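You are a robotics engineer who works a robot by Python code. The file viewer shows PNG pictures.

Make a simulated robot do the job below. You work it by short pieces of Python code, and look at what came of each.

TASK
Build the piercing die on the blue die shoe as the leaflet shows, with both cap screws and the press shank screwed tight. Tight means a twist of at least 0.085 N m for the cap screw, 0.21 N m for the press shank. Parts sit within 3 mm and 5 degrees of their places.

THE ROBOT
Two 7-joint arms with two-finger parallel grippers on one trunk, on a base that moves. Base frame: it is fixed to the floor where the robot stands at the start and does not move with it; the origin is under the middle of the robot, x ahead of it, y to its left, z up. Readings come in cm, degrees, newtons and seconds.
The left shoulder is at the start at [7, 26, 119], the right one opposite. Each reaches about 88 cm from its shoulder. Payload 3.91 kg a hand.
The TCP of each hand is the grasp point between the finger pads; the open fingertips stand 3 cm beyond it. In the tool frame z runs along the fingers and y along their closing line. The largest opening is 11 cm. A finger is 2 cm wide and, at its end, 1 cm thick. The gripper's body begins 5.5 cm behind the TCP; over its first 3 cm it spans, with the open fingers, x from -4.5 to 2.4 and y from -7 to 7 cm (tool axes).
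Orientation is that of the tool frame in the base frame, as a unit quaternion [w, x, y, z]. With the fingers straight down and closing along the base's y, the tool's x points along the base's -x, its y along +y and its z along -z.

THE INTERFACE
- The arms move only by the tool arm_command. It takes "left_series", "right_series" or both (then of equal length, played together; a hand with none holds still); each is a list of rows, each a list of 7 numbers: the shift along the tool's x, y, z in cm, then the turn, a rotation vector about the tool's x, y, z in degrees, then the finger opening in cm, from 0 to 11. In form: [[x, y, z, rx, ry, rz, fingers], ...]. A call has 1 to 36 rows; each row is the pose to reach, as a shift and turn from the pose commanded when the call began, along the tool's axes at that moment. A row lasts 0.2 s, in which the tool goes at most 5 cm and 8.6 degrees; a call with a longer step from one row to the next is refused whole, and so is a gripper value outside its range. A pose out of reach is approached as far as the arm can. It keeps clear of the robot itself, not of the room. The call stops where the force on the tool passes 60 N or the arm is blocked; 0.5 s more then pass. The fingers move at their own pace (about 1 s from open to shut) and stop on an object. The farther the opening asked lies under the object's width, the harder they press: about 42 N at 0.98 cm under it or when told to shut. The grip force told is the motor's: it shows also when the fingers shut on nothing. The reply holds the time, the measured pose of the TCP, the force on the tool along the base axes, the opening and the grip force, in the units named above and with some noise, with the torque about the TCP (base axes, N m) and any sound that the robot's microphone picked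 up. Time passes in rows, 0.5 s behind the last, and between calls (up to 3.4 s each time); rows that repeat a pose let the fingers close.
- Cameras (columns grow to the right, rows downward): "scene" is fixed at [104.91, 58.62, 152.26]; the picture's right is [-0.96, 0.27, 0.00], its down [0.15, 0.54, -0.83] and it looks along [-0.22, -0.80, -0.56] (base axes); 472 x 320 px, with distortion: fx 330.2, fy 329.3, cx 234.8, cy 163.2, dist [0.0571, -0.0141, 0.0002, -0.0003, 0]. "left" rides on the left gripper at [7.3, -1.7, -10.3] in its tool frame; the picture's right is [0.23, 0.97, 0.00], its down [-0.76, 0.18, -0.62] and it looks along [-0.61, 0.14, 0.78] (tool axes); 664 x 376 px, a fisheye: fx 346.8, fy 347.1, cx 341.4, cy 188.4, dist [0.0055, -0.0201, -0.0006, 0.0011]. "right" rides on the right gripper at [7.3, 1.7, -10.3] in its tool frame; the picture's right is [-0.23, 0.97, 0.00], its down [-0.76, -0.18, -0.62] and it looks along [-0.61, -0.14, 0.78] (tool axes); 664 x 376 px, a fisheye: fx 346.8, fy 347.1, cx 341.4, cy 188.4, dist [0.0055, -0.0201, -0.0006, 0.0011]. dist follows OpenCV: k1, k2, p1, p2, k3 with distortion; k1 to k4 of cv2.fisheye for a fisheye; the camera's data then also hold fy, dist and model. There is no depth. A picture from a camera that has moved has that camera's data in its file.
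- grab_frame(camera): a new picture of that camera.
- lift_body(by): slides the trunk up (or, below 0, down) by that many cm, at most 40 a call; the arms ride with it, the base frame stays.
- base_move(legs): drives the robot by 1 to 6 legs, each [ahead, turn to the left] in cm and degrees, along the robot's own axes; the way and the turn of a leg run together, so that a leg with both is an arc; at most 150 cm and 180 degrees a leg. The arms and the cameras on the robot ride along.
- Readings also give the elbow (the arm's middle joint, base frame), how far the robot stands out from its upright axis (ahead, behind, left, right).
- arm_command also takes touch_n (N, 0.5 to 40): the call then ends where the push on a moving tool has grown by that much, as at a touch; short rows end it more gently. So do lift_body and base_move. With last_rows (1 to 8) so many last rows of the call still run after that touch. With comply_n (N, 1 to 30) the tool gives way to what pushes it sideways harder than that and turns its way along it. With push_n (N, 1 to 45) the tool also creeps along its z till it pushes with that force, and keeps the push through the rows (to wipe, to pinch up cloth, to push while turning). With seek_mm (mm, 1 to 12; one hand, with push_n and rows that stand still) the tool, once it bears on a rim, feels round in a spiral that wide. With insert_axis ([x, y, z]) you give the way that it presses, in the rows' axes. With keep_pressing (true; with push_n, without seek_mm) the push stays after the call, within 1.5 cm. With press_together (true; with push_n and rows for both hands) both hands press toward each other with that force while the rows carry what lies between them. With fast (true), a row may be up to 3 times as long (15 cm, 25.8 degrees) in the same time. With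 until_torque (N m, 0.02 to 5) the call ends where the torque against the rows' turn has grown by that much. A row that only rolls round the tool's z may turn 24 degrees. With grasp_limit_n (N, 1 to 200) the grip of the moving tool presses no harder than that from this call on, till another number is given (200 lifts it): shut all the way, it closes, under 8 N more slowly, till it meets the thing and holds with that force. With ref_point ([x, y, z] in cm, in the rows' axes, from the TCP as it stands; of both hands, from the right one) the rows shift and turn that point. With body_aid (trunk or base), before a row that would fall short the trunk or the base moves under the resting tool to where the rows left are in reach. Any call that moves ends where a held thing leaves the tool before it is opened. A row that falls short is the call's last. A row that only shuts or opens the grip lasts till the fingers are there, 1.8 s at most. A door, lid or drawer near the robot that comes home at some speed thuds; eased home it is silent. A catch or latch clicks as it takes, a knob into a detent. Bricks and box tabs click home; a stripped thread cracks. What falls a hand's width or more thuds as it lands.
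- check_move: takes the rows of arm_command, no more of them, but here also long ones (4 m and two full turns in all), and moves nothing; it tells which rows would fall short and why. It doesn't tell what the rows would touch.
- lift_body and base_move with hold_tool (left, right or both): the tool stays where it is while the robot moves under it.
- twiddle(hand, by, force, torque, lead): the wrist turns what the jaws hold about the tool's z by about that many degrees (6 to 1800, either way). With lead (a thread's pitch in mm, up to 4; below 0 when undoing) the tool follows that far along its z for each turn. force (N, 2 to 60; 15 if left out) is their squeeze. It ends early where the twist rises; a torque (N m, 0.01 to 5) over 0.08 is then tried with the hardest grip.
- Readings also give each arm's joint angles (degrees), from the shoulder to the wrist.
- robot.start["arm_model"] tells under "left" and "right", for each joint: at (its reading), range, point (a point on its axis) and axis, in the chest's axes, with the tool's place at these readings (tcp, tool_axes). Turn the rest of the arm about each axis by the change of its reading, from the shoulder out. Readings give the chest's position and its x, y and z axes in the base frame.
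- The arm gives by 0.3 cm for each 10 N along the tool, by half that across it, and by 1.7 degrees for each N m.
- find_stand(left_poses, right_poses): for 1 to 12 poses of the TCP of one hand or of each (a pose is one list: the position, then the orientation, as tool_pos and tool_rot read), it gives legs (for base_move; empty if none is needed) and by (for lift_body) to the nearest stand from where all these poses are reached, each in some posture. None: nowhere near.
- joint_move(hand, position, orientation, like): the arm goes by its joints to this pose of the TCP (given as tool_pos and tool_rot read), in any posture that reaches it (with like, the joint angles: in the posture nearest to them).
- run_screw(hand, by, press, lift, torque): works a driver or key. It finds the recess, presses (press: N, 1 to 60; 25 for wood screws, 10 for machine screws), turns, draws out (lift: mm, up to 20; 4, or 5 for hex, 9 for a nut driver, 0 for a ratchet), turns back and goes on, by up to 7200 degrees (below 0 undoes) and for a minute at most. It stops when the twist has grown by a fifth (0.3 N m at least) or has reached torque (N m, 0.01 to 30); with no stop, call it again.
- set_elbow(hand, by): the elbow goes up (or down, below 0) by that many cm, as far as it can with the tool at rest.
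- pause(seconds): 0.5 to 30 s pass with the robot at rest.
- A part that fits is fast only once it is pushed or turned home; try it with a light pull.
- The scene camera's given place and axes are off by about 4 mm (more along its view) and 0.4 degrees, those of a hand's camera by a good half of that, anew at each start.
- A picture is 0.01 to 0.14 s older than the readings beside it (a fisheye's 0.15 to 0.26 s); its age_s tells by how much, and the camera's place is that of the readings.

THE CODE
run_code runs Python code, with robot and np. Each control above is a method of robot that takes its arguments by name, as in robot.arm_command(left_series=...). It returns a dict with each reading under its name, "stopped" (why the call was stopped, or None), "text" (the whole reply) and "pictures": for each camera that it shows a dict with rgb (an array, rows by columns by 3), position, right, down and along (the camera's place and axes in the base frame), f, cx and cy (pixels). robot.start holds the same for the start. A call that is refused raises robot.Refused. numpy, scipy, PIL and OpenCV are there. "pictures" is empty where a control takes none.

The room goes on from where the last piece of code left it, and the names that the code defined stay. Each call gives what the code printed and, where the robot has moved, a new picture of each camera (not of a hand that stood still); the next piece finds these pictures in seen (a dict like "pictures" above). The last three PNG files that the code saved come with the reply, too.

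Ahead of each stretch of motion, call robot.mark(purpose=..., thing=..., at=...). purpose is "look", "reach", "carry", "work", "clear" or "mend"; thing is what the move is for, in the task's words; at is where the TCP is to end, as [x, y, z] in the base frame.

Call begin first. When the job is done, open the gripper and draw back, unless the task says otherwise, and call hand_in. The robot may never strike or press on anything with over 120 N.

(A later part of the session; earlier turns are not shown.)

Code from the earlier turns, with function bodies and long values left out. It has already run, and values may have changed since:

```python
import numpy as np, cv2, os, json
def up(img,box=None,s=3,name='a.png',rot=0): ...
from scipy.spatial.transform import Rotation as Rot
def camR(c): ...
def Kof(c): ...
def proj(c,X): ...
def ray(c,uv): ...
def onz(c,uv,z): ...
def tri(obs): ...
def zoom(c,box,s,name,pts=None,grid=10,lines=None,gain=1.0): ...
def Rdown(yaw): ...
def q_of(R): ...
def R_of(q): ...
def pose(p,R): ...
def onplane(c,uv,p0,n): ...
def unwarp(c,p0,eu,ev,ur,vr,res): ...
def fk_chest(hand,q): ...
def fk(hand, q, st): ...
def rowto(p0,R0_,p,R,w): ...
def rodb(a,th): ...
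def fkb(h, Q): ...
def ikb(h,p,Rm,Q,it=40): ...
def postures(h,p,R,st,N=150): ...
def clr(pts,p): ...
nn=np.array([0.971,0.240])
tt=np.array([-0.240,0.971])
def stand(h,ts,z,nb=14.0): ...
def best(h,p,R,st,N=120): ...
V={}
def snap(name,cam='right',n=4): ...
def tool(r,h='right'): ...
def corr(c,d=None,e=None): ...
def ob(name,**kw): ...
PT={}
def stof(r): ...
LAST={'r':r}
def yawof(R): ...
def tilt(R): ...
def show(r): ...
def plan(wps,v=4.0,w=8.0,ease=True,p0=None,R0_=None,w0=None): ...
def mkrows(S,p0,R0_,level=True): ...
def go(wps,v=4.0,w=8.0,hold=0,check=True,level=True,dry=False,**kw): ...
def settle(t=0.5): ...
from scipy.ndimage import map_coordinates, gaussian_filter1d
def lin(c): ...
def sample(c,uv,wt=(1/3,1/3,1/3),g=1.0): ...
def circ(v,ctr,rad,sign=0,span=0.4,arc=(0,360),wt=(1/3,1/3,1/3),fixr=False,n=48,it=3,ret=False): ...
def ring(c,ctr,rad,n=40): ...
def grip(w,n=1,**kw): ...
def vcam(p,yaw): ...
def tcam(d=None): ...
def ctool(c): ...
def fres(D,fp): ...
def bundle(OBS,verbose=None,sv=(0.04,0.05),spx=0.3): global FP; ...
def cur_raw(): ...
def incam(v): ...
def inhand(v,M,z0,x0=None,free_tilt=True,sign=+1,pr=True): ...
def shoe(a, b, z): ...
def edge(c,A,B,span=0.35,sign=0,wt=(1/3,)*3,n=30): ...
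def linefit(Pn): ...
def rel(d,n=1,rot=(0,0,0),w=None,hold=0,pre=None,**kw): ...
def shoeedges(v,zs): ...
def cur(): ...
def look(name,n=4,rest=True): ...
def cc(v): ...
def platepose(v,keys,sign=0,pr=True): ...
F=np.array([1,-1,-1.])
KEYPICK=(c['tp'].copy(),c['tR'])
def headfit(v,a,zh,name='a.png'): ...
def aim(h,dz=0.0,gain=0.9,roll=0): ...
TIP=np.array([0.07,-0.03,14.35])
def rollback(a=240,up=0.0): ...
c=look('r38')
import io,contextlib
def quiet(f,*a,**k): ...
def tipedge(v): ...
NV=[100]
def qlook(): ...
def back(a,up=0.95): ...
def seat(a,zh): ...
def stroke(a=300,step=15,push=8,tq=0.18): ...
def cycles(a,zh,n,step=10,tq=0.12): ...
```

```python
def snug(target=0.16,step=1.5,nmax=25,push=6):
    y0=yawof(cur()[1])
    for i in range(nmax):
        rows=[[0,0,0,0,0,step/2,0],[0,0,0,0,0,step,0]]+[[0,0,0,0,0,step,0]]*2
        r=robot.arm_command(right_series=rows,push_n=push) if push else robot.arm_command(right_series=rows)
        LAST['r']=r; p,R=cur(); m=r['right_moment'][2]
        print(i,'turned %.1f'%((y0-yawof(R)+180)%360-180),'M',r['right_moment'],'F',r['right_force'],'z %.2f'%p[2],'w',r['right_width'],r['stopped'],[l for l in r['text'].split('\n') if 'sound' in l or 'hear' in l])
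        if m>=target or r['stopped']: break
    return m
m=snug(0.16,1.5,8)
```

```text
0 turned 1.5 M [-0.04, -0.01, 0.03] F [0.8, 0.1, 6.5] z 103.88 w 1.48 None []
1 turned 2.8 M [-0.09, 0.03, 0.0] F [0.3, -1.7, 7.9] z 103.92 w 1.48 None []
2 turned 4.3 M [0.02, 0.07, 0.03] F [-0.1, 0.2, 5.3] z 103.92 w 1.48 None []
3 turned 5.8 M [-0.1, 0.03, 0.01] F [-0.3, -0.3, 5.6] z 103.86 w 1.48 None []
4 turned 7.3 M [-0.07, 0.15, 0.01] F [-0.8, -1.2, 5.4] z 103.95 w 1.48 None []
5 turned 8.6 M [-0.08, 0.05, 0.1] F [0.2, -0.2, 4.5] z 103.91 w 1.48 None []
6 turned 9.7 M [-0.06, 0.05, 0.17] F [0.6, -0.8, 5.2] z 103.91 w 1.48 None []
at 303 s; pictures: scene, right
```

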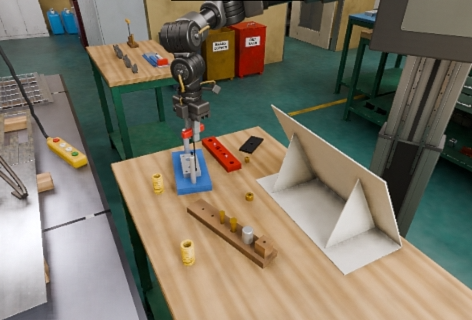

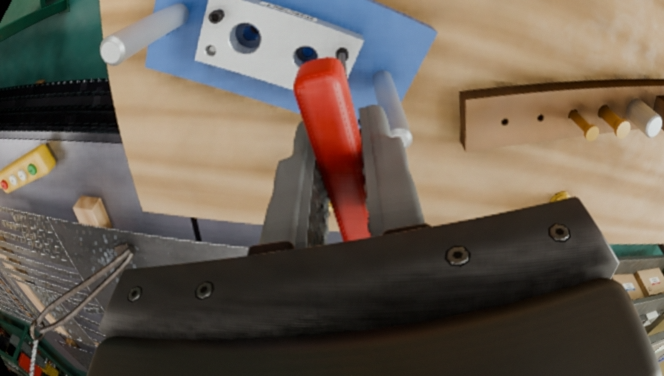

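```python
robot.mark(purpose="carry",thing="hex key",at=shoe(-4.8,-1.3,105.1).tolist())
rows=[[0,0,-0.1,0,0,-4,0],[0,0,-0.7,0,0,-4.5,0],[0,0,-1.5,0,0,-4.5,0],[0,0,-2.0,0,0,-4.5,0]]
r=robot.arm_command(right_series=rows); LAST['r']=r; show(r)
def mkrows(S,p0,R0_,level=True):
    Rt0=Rdown(yawof(R0_)).inv()*R0_; y0=yawof(R0_)
    rows=[]; n=len(S)
    for i,s in enumerate(S):
        f=1-min(1,(i+1)/min(n,3)) if level else 1
        R=Rdown(s[3])*Rot.from_rotvec(Rt0.as_rotvec()*f)
        row=rowto(p0,R0_,s[:3],R,s[4]); v=np.array(row[3:6])
        if abs(s[3]-y0)>180 and v[2]*(s[3]-y0)>0: row[3:6]=[float(a) for a in v*(1-360/np.linalg.norm(v))]
        rows.append(row)
    return rows
yw=298; T=shoe(-4.8,-1.3,90.8)-Rdown(yw).apply(TIP)
try:
    go([((T[0],T[1]+1.0,105.9),(yw-25,+1),0),(T,(yw,+1),0)],v=3.0,w=20,hold=1)
except robot.Refused as e:
    print('refused',e); go([((T[0],T[1]+1.0,105.9),(yw-25,+1),0),(T,(yw,+1),0)],v=3.0,w=8.2)
c=look('r40'); h=headfit('r40',-4.8,90.25)
```

```text
t 303.8 stop None | p [ 93.02 -30.15 105.6 ] yaw 36.47 tilt [ 0.04 -0.11] | w 1.48 g 42.1 F [0.3, 0.3, -0.7] M [0.04, -0.01, 0.0]
   q [72.7, 61.6, -83.0, 74.4, -79.8, -5.7, 107.4] elbow [77.96, -47.21, 136.79] chest [19.34, -22.49, 142.6]
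   >> right joints allow a turn about the tool's z of: [60.0, -290.0]
refused row 1 steps farther than a row can; nothing moved
t 310.8 stop None | p [ 92.47 -39.89 105.19] yaw -62.16 tilt [-0.04  0.16] | w 1.48 g 41.7 F [0.3, -0.8, -0.2] M [-0.02, 0.01, -0.01]
   q [96.0, 71.6, -124.1, 81.5, -62.0, 6.0, -154.9] elbow [76.26, -53.56, 142.31] chest [19.32, -22.49, 142.59]
   >> right joints allow a turn about the tool's z of: [330.0, -20.0]
r40 tool [ 92.52 -39.96 105.21] diff [ 0.11 -0.13  0.02] yaw -62.31 [-0.09  0.16] F [-1.6, 0.0, 0.7] M [0.0, -0.02, 0.04] w 1.48
head in hand [  0.08  -0.06 -14.96] r 0.49 prior [  0.01  -0.17 -14.96] tip [  0.07   0.03 -14.35]
at 311 s; pictures: scene, right, a.png
```

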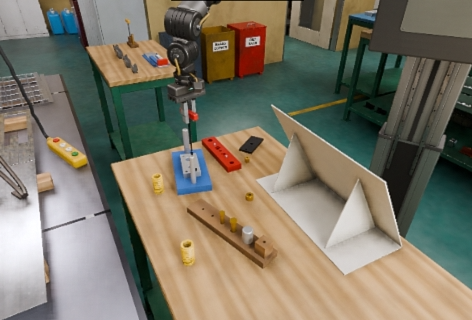

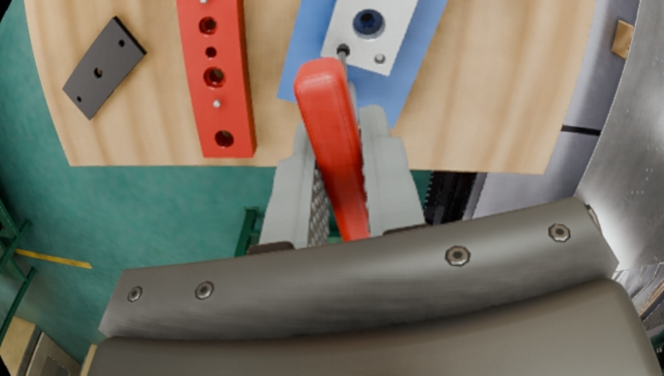

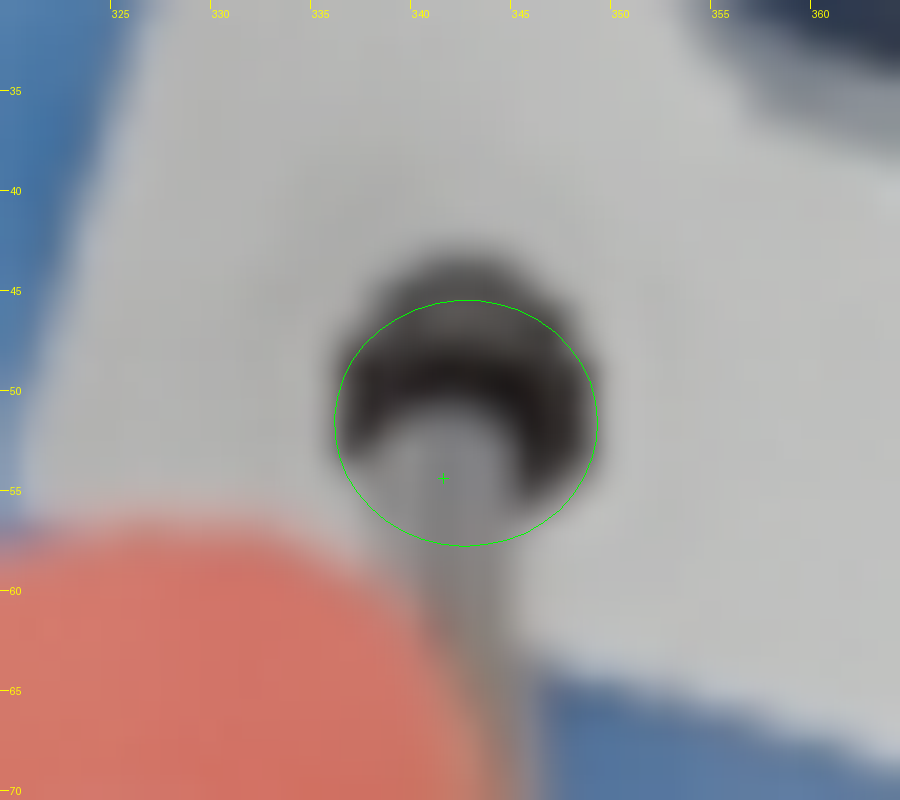

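```python
robot.mark(purpose="work",thing="cap screw",at=shoe(-4.8,-1.3,103.9).tolist())
def seat(a,zh,n=None):
    n=n or qlook(); h=quiet(headfit,n,a,zh,'a.png'); d=(h[:2]*[1,-1]-TIP[:2]-[0.03,0.01])*0.9; z0=V[n]['tp'][2]-TIP[2]
    rows=[[d[0],d[1],0.1,0,0,0,0]]+[[d[0],d[1],0.1+0.14*(i+1),0,0,0,0] for i in range(12)]
    r=robot.arm_command(right_series=rows,touch_n=5); LAST['r']=r
    n=qlook(); h2=quiet(headfit,n,a,zh,'b.png'); e=tipedge(n); z=V[n]['tp'][2]-TIP[2]
    print('seat: from %.2f shift'%z0,d,'-> tip z %.2f'%z,'edge %.2f'%e,'head off',h2[:2]*[1,-1]-TIP[:2],'touch',bool(r['stopped']),'F',LAST['r']['right_force'],'j7',r['right_joint angles'][6])
    return z,e,h2[:2]*[1,-1]-TIP[:2]
z,e,off=seat(-4.8,90.25,'r40')
if np.abs(off).max()<0.15:
    r,tn=stroke(300 if e>51.6 else 70,15 if e>51.6 else 6,8 if e>51.6 else 6,0.12)
    n=qlook(); h=headfit(n,-4.8,90.2,'c.png'); print('edge',tipedge(n),'tip z',V[n]['tp'][2]-TIP[2])
```

```text
seat: from 90.86 shift [-0.02  0.07] -> tip z 90.01 edge 52.19 head off [0.05 0.01] touch True F [-0.2, 0.3, 0.7] j7 -154.9
stroke: turned 300 tip [ 92.59 -39.83  90.02] F [-1.1, 0.3, 8.4] M [0.11, 0.14, 0.02] q -75.0 137.1 stop None
head in hand [  0.09   0.01 -14.16] r 0.45 prior [  0.04   0.03 -14.16] tip [  0.07   0.03 -14.35]
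edge 52.304201266064084 tip z 90.01336736675988
at 319 s; pictures: scene, right, a.png, b.png, c.png
```

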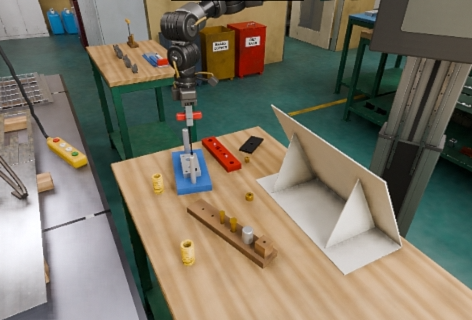

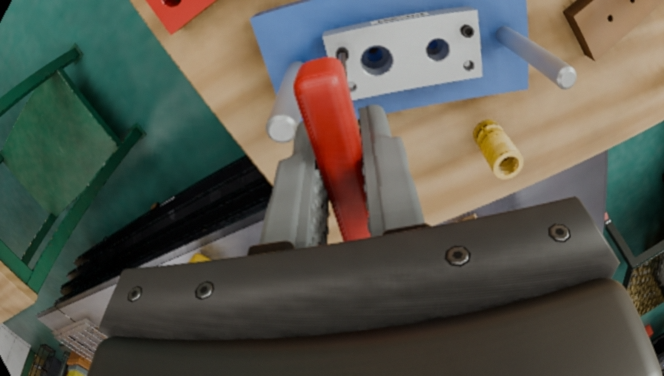

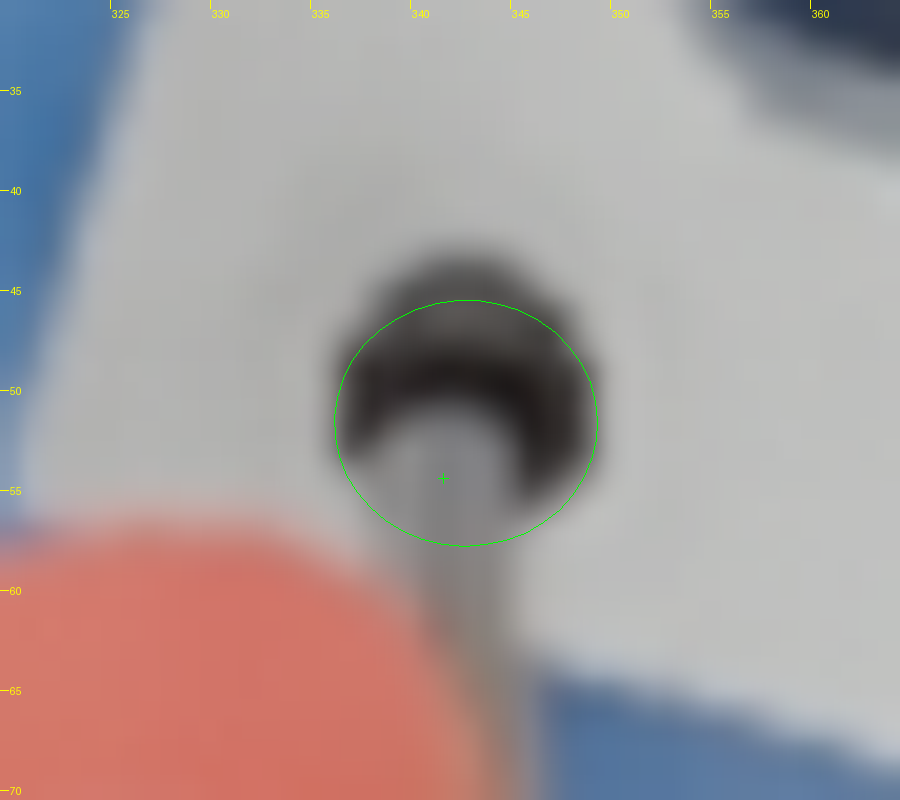

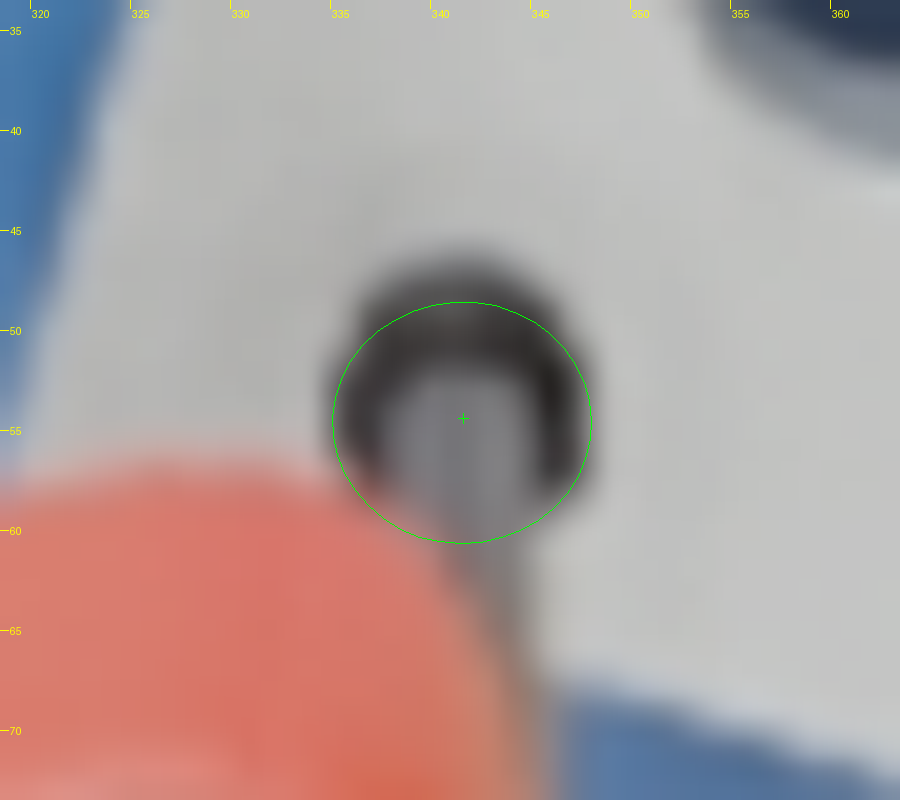

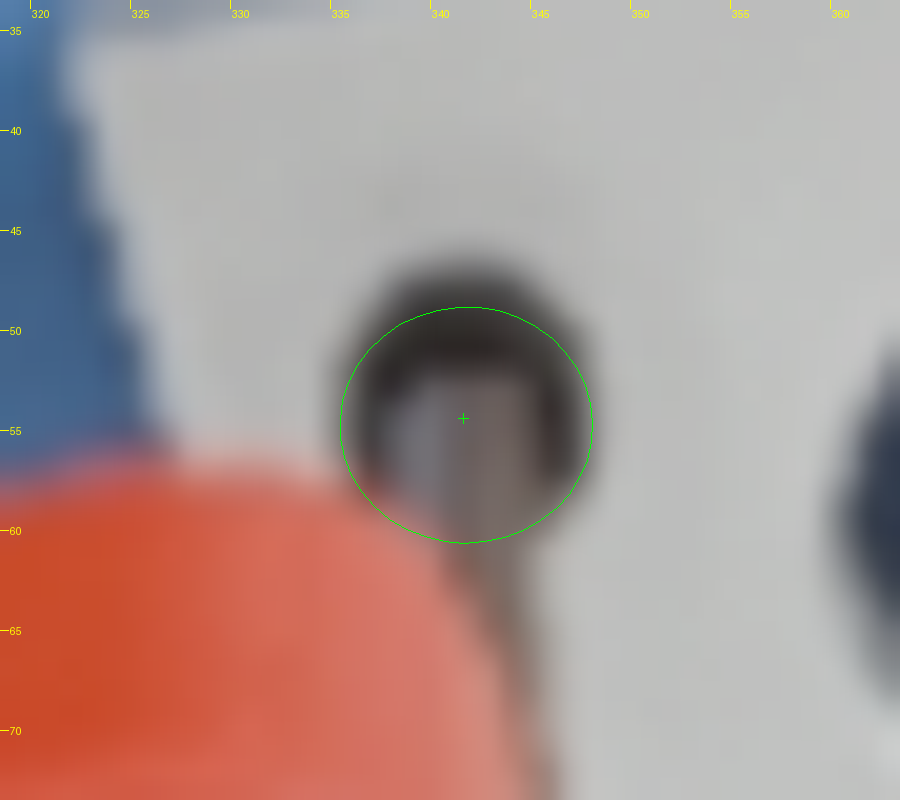

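```python
done=cycles(-4.8,90.22,2,step=15)
if not done and tipedge('k%d'%NV[0])>51.6: done=cycles(-4.8,90.05,2,step=10)
print(done)
```

```text
seat: from 90.54 shift [ 0.06 -0.01] -> tip z 89.91 edge 52.26 head off [0.04 0.04] touch True F [0.7, -0.1, 1.4] j7 -157.5
stroke: turned 300 tip [ 92.58 -39.84  89.84] F [0.5, 0.2, 9.5] M [0.09, -0.01, 0.01] q -79.2 135.5 stop None
seat: from 90.45 shift [-0.01  0.02] -> tip z 89.91 edge 52.28 head off [0.02 0.03] touch True F [-0.2, -0.4, 1.2] j7 -159.6
stroke: turned 300 tip [ 92.67 -39.82  89.79] F [0.4, 0.2, 7.3] M [0.03, -0.12, 0.01] q -80.9 134.0 stop None
seat: from 90.39 shift [-0.06  0.05] -> tip z 90.20 edge 51.14 head off [ 0.07 -0.  ] touch True F [-0.9, 0.5, -0.1] j7 -159.0
not seated
False
at 347 s; pictures: scene, right, a.png, b.png
```

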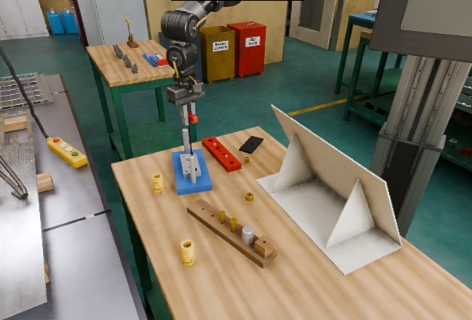

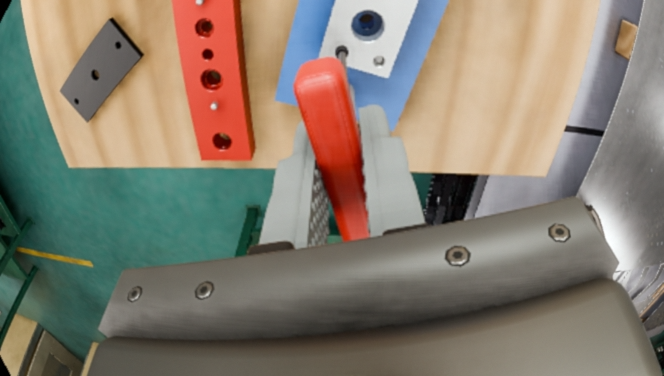

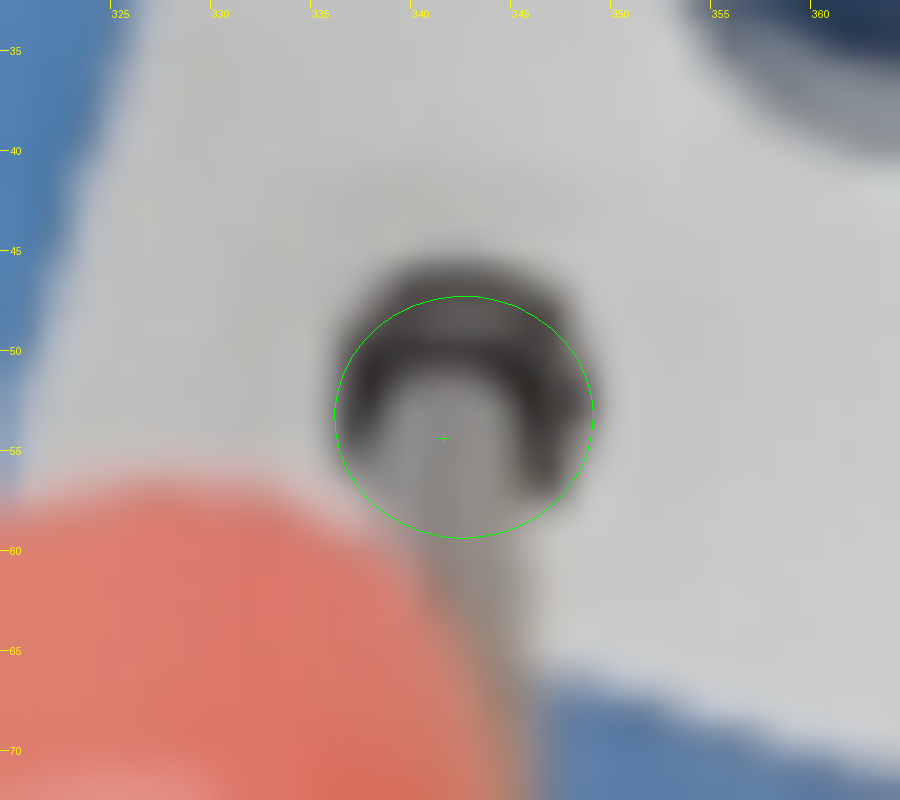

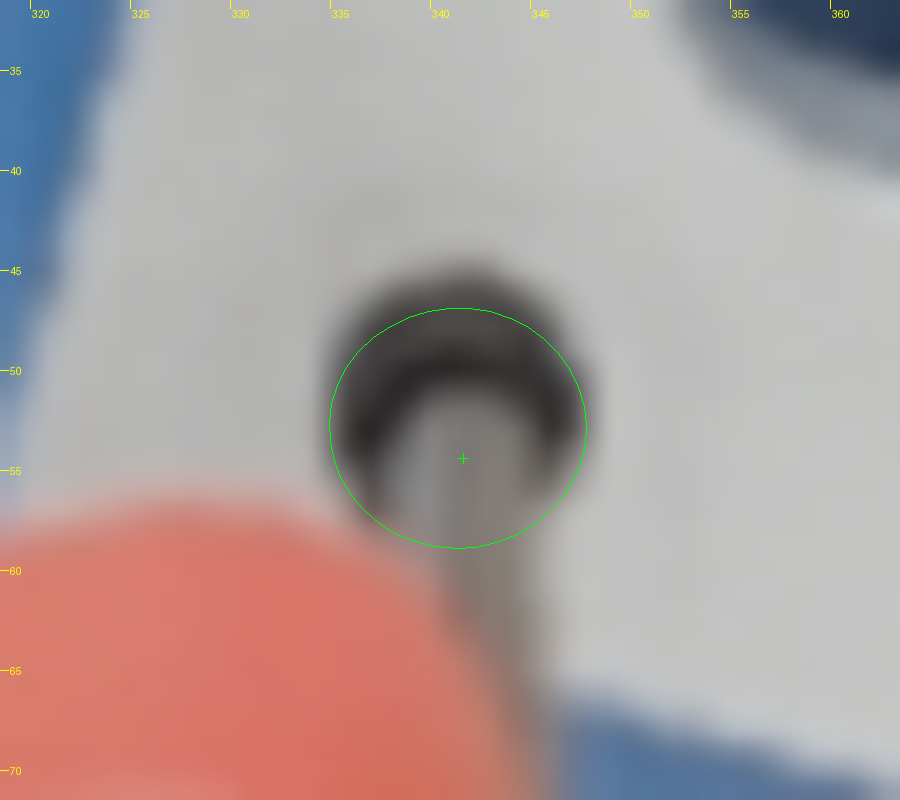

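```python
def nudge(d,rz=-4):
    rows=[[d[0]*f,d[1]*f,0,0,0,rz*f,0] for f in (0.33,0.66,1,1,1,1,1)]
    r=robot.arm_command(right_series=[[float(a) for a in x] for x in rows],push_n=4); LAST['r']=r
    n=qlook(); h2=quiet(headfit,n,-4.8,90.15,'b.png'); e=tipedge(n); z=V[n]['tp'][2]-TIP[2]
    print('nudge -> tip z %.2f'%z,'edge %.2f'%e,'head off',h2[:2]*[1,-1]-TIP[:2],'F',LAST['r']['right_force'],'M',LAST['r']['right_moment']); return z,e
z,e=nudge((0.09,0))
if e>51.6: r,tn=stroke(300,10,8,0.12)
```

```text
nudge -> tip z 89.82 edge 52.26 head off [0.05 0.03] F [-0.8, -0.1, 5.4] M [-0.01, 0.04, -0.02]
stroke: turned 300 tip [ 92.61 -39.83  89.73] F [0.1, 0.4, 6.6] M [-0.01, -0.01, 0.01] q -81.1 129.9 stop None
at 356 s; pictures: scene, right, b.png
```

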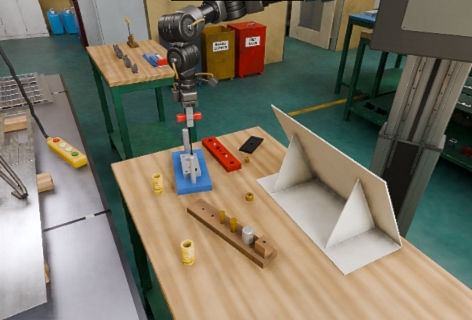

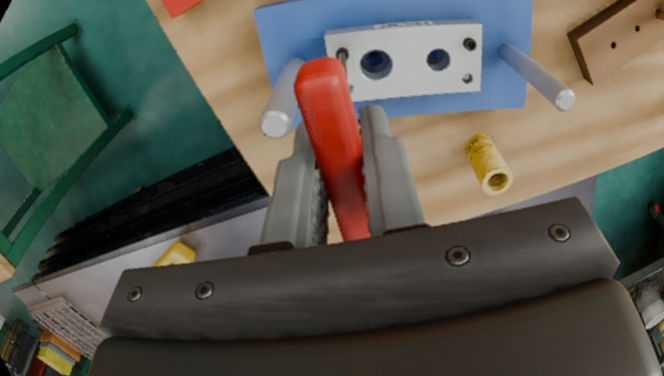

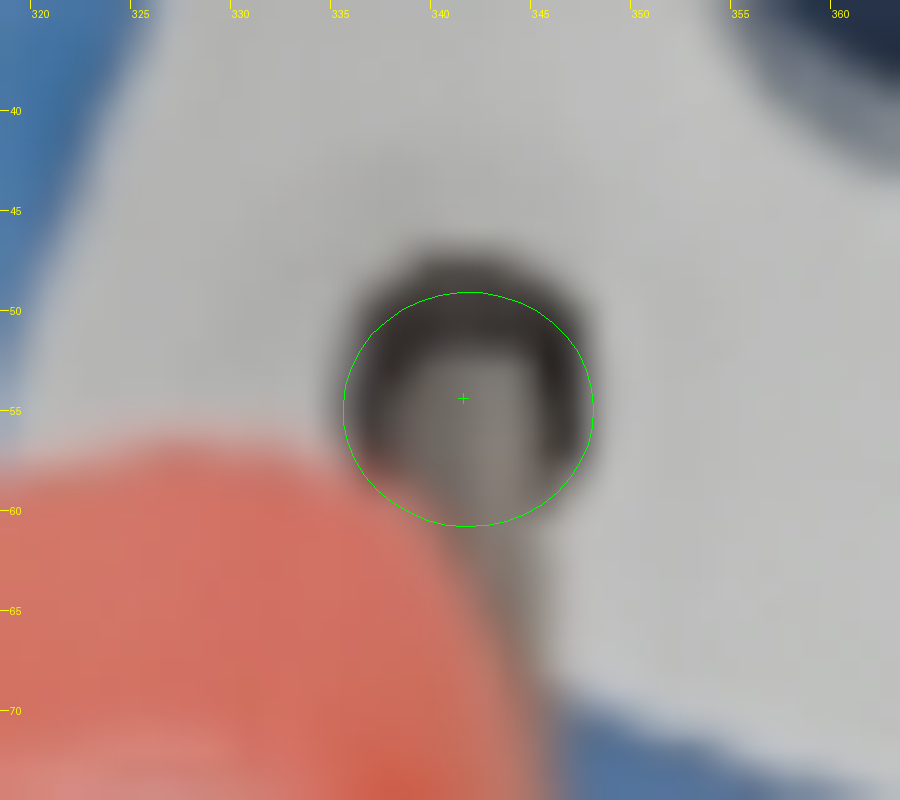

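```python
def cycles(a,zh,plan_,step=10,tq=0.12):
    for bk,fw in plan_:
        back(bk); z,e,off=seat(a,zh)
        if e<51.6 and np.abs(off).max()<0.2:
            z,e=nudge(np.clip(off*1.0,-.12,.12),-2)
        if e<51.6: print('not seated'); return False
        r,tn=stroke(fw,step,8,tq); zh=z+0.38-0.08
        if r['stopped']: return True
    return False
done=cycles(-4.8,90.1,[(244,252),(304,304),(304,304)]); print(done)
```

```text
seat: from 90.34 shift [ 0.02 -0.02] -> tip z 89.81 edge 52.40 head off [0.01 0.01] touch True F [-0.8, -0.1, 0.8] j7 -109.0
stroke: turned 252 tip [ 92.57 -39.74  89.68] F [-0.3, -0.7, 7.9] M [-0.03, -0.01, 0.03] q -80.9 138.2 stop None
seat: from 90.30 shift [-0.02 -0.  ] -> tip z 89.60 edge 52.40 head off [0.06 0.04] touch True F [0.8, -0.6, -0.4] j7 -159.5
stroke: turned 304 tip [ 92.63 -39.76  89.57] F [1.2, -0.4, 7.4] M [-0.11, -0.11, 0.01] q -80.8 138.0 stop None
seat: from 90.13 shift [-0.    0.04] -> tip z 89.62 edge 52.47 head off [0.03 0.02] touch True F [-0.5, -0.2, 0.4] j7 -160.8
stroke: turned 73 tip [ 92.64 -39.77  89.57] F [-1.3, -0.7, 1.7] M [0.07, 0.17, -0.01] q -73.3 -89.5 stop stopped in row 9 (right hand): the torque grew by the amount asked; the commanded pose is now the measured one
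True
at 391 s; pictures: scene, right, a.png, b.png
```

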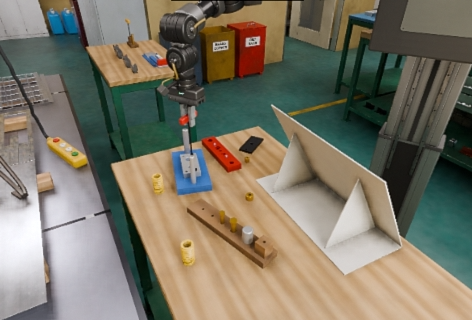

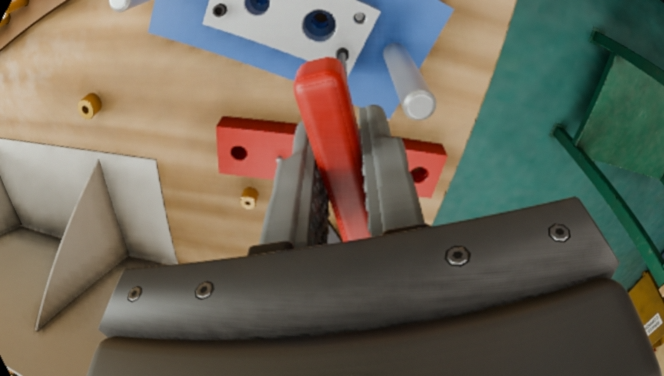

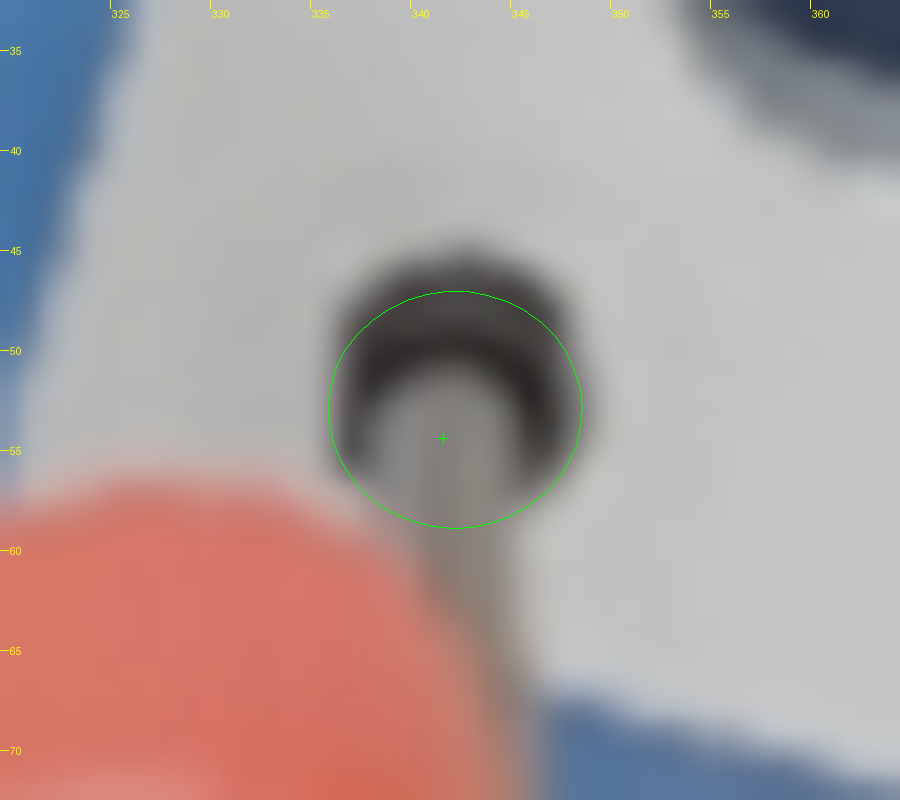

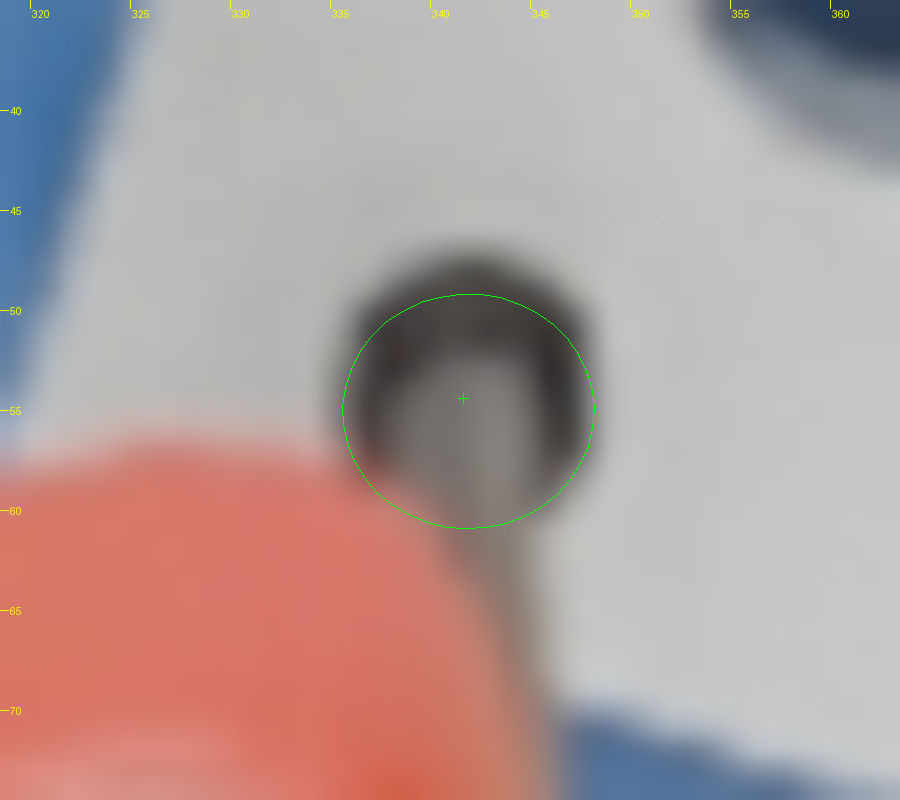

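```python
r=robot.arm_command(right_series=[[0,0,0,0,0,a,0] for a in (1.5,3,4.5,5.5,5.5)],push_n=6); LAST['r']=r; print(r['right_moment'])
if r['right_moment'][2]<0.15: m=snug(0.16,1.4,8)
n=qlook(); print(LAST['r']['right_moment'],V[n]['tp'][2]-TIP[2],tipedge(n))
zoom(V[n],(190,0,400,90),6,'a.png')
```

```text
[0.03, 0.14, -0.02]
0 turned 1.3 M [-0.03, 0.07, 0.03] F [-0.4, -0.6, 7.6] z 103.87 w 1.48 None []
1 turned 2.5 M [0.04, 0.1, 0.05] F [0.0, -0.1, 5.4] z 103.90 w 1.48 None []
2 turned 3.9 M [-0.06, 0.03, 0.1] F [0.1, -0.5, 8.0] z 103.89 w 1.48 None []
3 turned 5.1 M [0.03, 0.03, 0.17] F [-1.7, -0.8, 5.5] z 103.83 w 1.48 None []
[0.04, 0.01, 0.18] 89.48001802515068 52.439493103042985
at 397 s; pictures: scene, right, a.png
```

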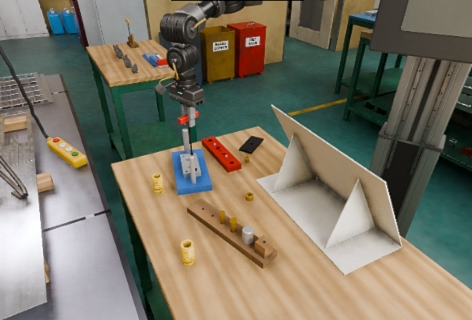

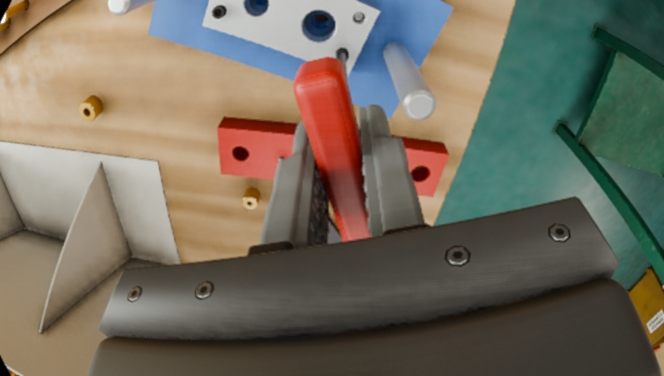

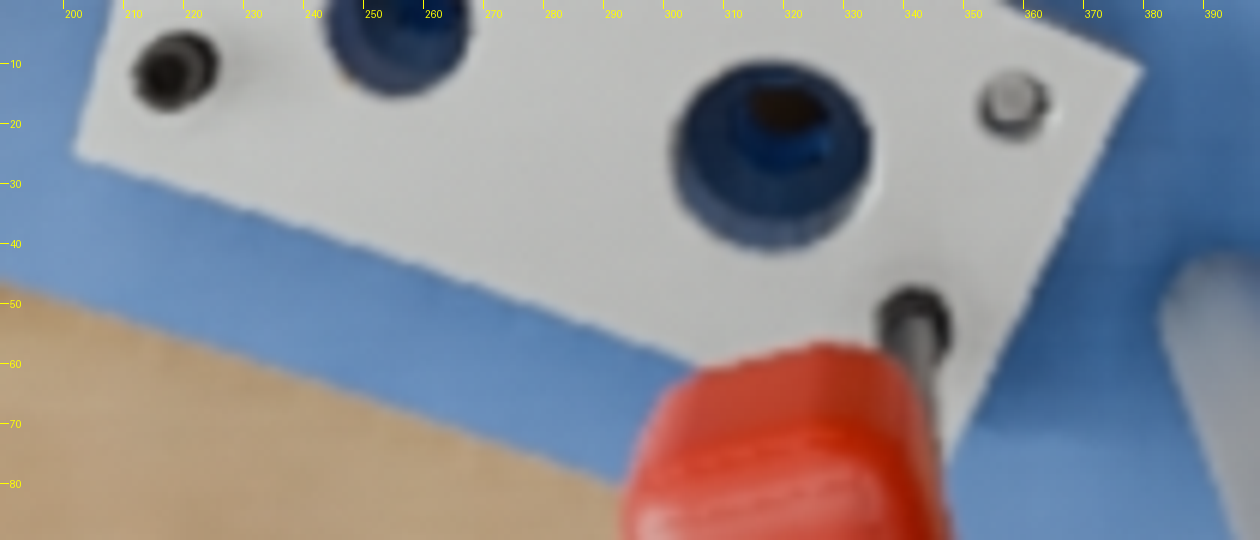

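```python
robot.mark(purpose="carry",thing="hex key",at=[82.5,6.0,101.5])
rows=[[0,0,-0.1,0,0,-4,0],[0,0,-0.7,0,0,-4.5,0],[0,0,-1.6,0,0,-4.5,0],[0,0,-2.6,0,0,-4.5,0]]
r=robot.arm_command(right_series=rows); LAST['r']=r
yw=300.7; KH=PT['keyhole']; T=np.array([KH[0],KH[1],91.4])-Rdown(yw).apply(TIP); print(T)
go([((88.5,-30,107.8),245,0),((83,1,107.8),298,0),((T[0],T[1],107),yw,0),(T,yw,0)],v=3.3,hold=1)
c=look('r41'); hc=incam('r41'); g=c['tR'].inv().apply(KH-c['tp'])*F; print(g)
zoom(V['r41'],(305,15,385,85),13,'a.png',gain=1.1,pts=proj(hc,[TIP*F,g]),grid=5)
```

```text
[ 82.47   5.98 105.75]
t 402.2 stop None | p [ 82.49   5.86 105.69] yaw -59.33 tilt [0.37 0.19] | w 1.48 g 41.5 F [0.8, -0.3, -0.6] M [-0.01, 0.04, 0.0]
   q [86.8, 10.3, -115.4, 47.6, -67.8, 14.4, -127.6] elbow [72.44, -14.61, 139.76] chest [19.27, -22.46, 143.32]
   >> right joints allow a turn about the tool's z of: [310.0, -60.0]
r41 tool [ 82.36   5.75 105.96] diff [ 0.14 -0.04  0.06] yaw -59.45 [0.36 0.22] F [-0.4, -0.4, 0.3] M [-0.02, 0.0, -0.01] w 1.48
[  0.21  -0.07 -15.33]
at 403 s; pictures: scene, right, a.png
```

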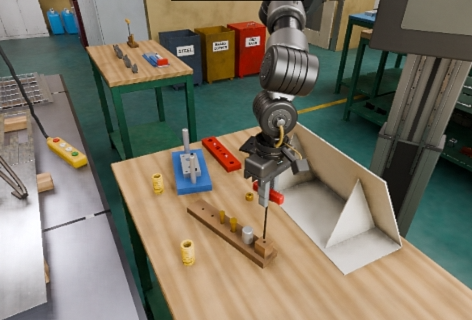

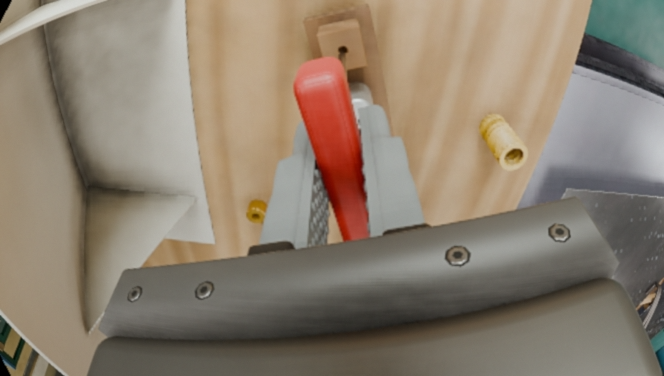

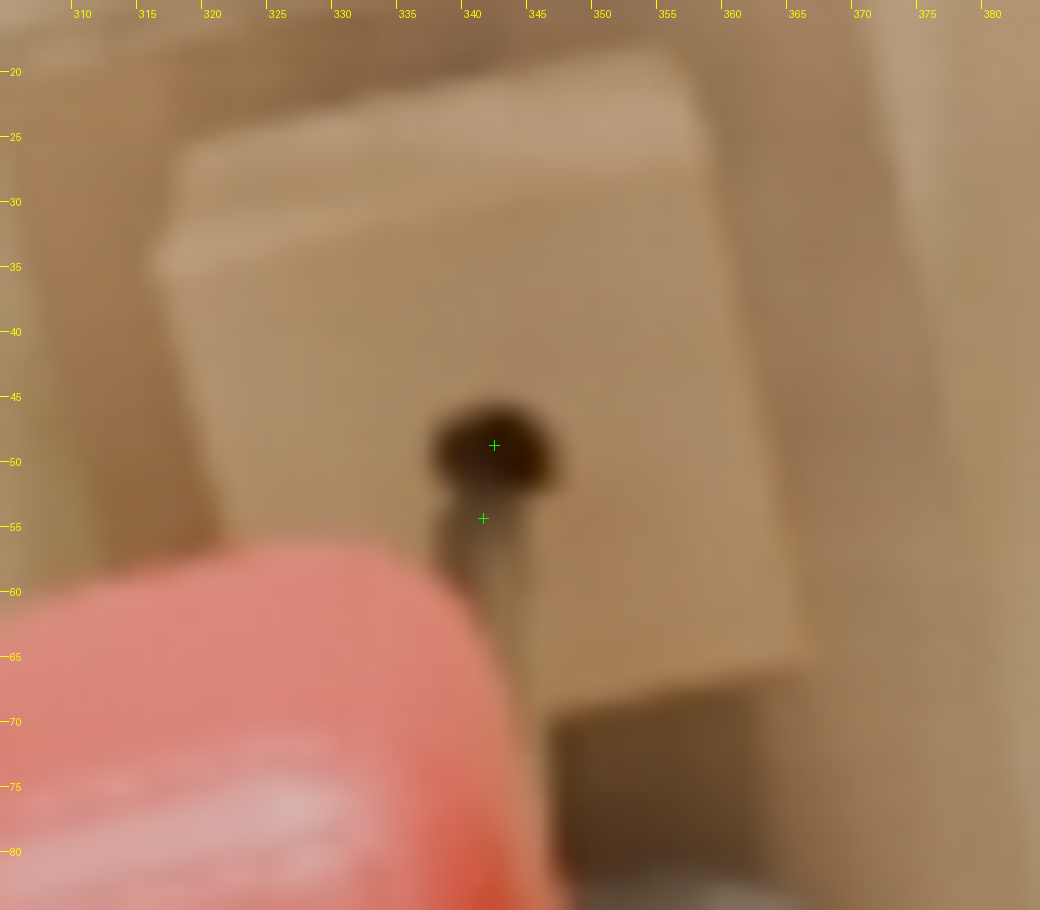

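```python
h=onz(hc,(342.3,49.6),KH[2]-c['tp'][2]); d=(h[:2]*[1,-1]-TIP[:2]-[0.02,0.01])*0.9; print(d)
zs=list(np.arange(0.15,1.4,0.15))+list(np.arange(1.6,4.9,0.3))
r=robot.arm_command(right_series=[[d[0],d[1],float(z),0,0,0,0] for z in zs],touch_n=4); LAST['r']=r; show(r)
c=look('r42'); print('tip',c['tp']+c['tR'].apply(TIP),'picked at',KEYPICK[0])
zoom(V['r42'],(305,15,385,105),11,'a.png',gain=1.1,pts=proj(incam('r42'),[TIP*F]),grid=5)
```

```text
[0.05 0.05]
t 407.5 stop stopped in row 21 (right hand): the force on the tool changed by as much as was asked; the commanded pose now lies on the row's line, as far along as the tool got | p [ 82.44   5.87 101.67] yaw -59.33 tilt [-0.04  0.16] | w 1.48 g 42.0 F [-0.5, 0.5, -1.0] M [0.05, 0.11, -0.01]
   q [82.4, 7.3, -118.3, 40.1, -64.2, 16.5, -129.9] elbow [71.37, -13.29, 136.73] chest [19.3, -22.43, 143.32]
   >> right joints allow a turn about the tool's z of: [340.0, -60.0]
   >> stopped in row 21 (right hand): the force on the tool changed by as much as was asked; the commanded pose now lies on the row's line, as far along as the tool got
r42 tool [ 82.59   5.99 101.69] diff [ 0.19 -0.06 -0.07] yaw -59.32 [-0.01  0.24] F [-1.0, 0.5, -0.6] M [0.08, 0.21, 0.03] w 1.48
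tip [82.52  6.1  87.35] picked at [ 82.65   6.07 101.48]
at 408 s; pictures: scene, right, a.png
```

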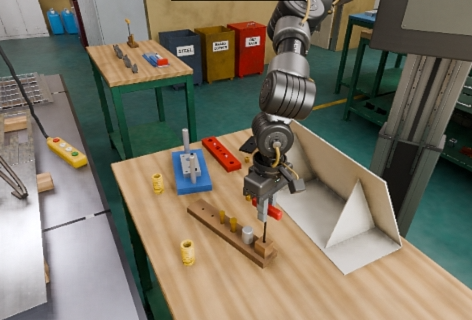

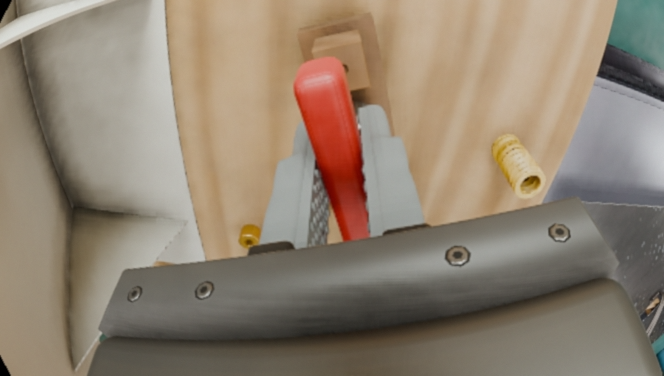

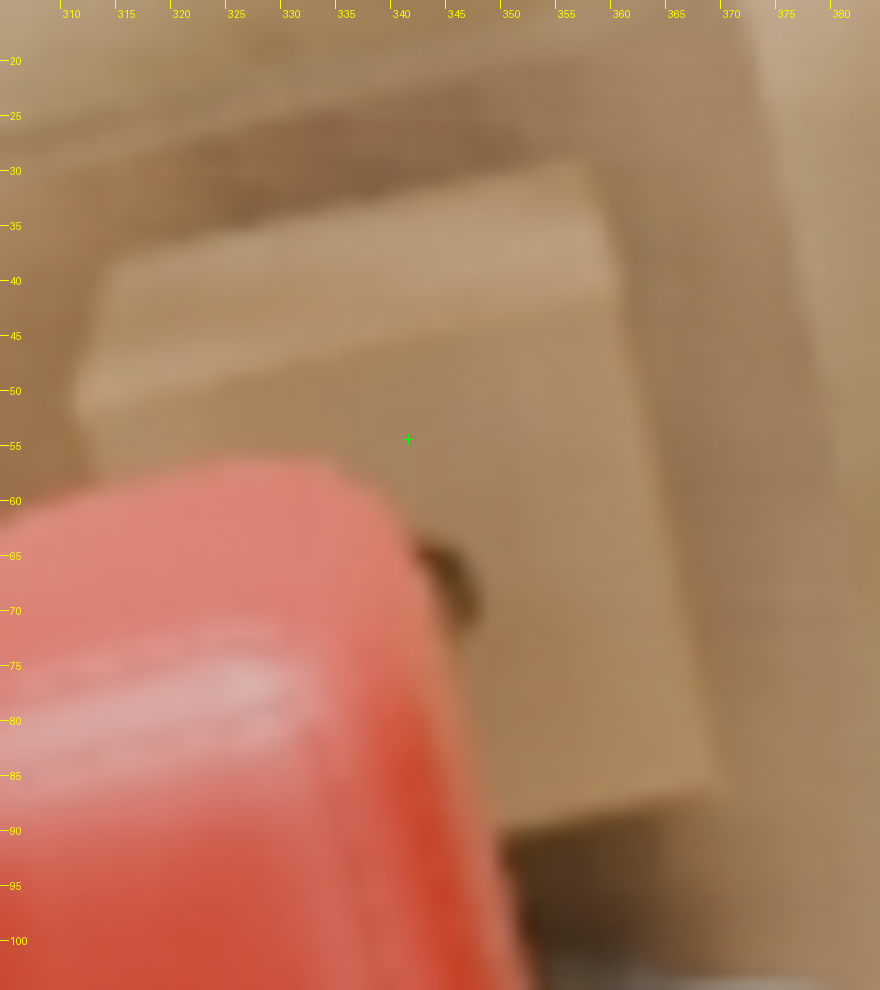

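```python
robot.mark(purpose="clear",thing="hex key",at=[82.5,6.0,107])
rows=[[0,0,0,0,0,0,4.2]]*3+[[0,0,-z,0,0,0,4.2] for z in (0.8,2.2,4,5.4,5.8)]
r=robot.arm_command(right_series=rows); LAST['r']=r; LAST['wcmd']=4.2; show(r)
for nm,o in [('foot',dict(r28=(196,197),s1=(271.5,191.5),r30=(207,179))),('apex',dict(r30=(102,298),s1=(294,132),r41=(89,332))),('basecorner',dict(r30=(220,224),s1=(255.5,179.5),r41=(214,243)))]:
    X,res=tri([(cc(v),uv) for v,uv in o.items()]); print(nm,X,'n,t',X[:2]@nn,X[:2]@tt,res)
print('bb',PT['bb'][:2]@nn,PT['bb'][:2]@tt,'leaf corner',PT['leafcorner'][:2]@nn,PT['leafcorner'][:2]@tt,PT['leafcorner'][2])
b=best('right',(78.85,-16.44,89),Rdown(284),stof(r),200); print(b[0],b[1].round(0),b[2],b[3].round(1))
```

```text
t 411.2 stop None | p [ 82.41   5.97 107.31] yaw -59.33 tilt [0.53 0.23] | w 4.21 g 0.2 F [0.2, -0.3, 0.1] M [0.02, -0.02, -0.02]
   q [88.5, 10.5, -115.5, 48.6, -69.0, 15.1, -127.1] elbow [72.3, -15.02, 140.98] chest [19.26, -22.45, 143.32]
   >> right joints allow a turn about the tool's z of: [310.0, -60.0]
foot [ 71.22 -16.48  86.2 ] n,t 65.19733562064705 -33.097550664912234 [array([4.1, 0.6]), array([0.6, 0. ]), array([-2.6, -0. ])]
apex [ 65.38 -18.19 105.6 ] n,t 59.12234249238351 -33.352647098958485 [array([-1.4,  1.8]), array([-0.4,  0.4]), array([ 0.1, -1.1])]
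basecorner [ 73.69 -25.3   85.12] n,t 65.48469949343117 -42.25386808500976 [array([-0.2,  0.2]), array([-0. , -0.3]), array([ 0.4, -0.9])]
bb 72.62007650025384 -34.890316844200164 leaf corner 61.67736218434382 -41.90123794544159 111.51951772452288
19.50107662119499 [  59.   41.  -96.   78.  -59.  -17. -118.] 9.875269155298747 [[ 37.  -31.7 143.3]
 [ 41.9 -37.  143.3]
 [ 52.4 -37.7 139. ]
 [ 76.4 -36.5 127.6]
 [ 81.  -17.  115.4]
 [ 78.8 -16.4 108. ]
 [ 78.8 -16.4 102.5]]
at 411 s; pictures: scene, right
```

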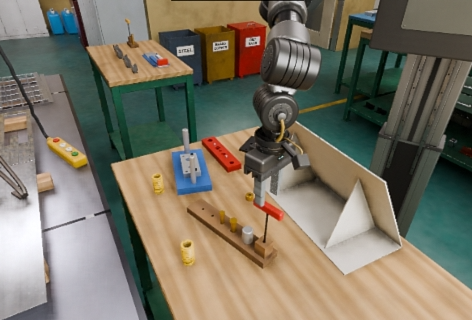

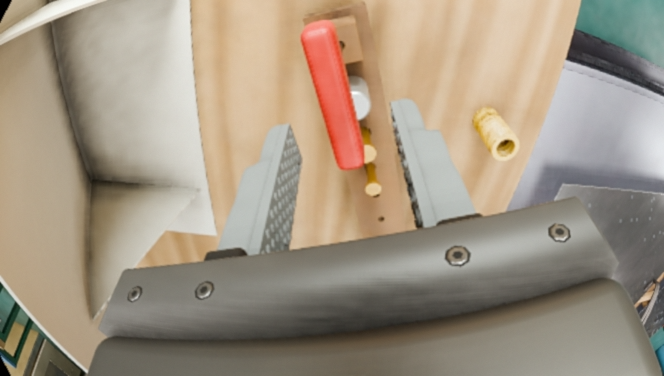

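```python
BB=PT['bb']
robot.mark(purpose="reach",thing="large die button",at=[BB[0],BB[1],88.95])
go([((81.5,-6,106.5),292,4.2),((BB[0]+0.3,BB[1]+1,99),284,4.2),((BB[0],BB[1],94),284,4.2),((BB[0],BB[1],90.9),284,4.2)],v=3.0,hold=1)
c=look('r43'); hc=incam('r43'); g=c['tR'].inv().apply(BB-c['tp'])*F
o=circ(hc,g,.49,+1,0.35); o1=circ(hc,o[0],1.15,0,0.15,arc=(110,250),wt=(0,0,1)); print('prior',g,'hole',o[:4],'rim',o1[:4])
zoom(V['r43'],(280,60,420,190),8,'a.png',gain=1.1,lines=[ring(hc,o[0],o[1]),ring(hc,o1[0],o1[1]),ring(hc,o1[0]-[0,0,1.6],o1[1])])
```

```text
t 413.9 stop None | p [ 78.93 -16.4   90.84] yaw -75.62 tilt [-0.23 -0.11] | w 4.21 g 0.0 F [0.1, 0.3, -0.2] M [0.0, 0.01, 0.02]
   q [69.6, 41.2, -111.6, 83.2, -53.5, -10.9, -110.8] elbow [77.94, -34.91, 131.78] chest [19.27, -22.48, 143.32]
   >> right joints allow a turn about the tool's z of: [300.0, -70.0]
r43 tool [ 78.9  -16.49  90.89] diff [-0.04 -0.2   0.01] yaw -75.71 [-0.21 -0.04] F [-0.2, 0.8, 0.1] M [-0.02, 0.0, -0.01] w 4.21
prior [ 0.06  0.02 -4.12] hole (array([ 0.12, -0.01, -4.12]), np.float64(0.5065809643670102), array([343.06, 117.24]), np.float64(0.004727432448218443)) rim (array([ 0.12,  0.03, -4.12]), np.float64(1.1405328411075564), array([342.29, 117.58]), np.float64(0.007995439798282544))
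at 414 s; pictures: scene, right, a.png
```

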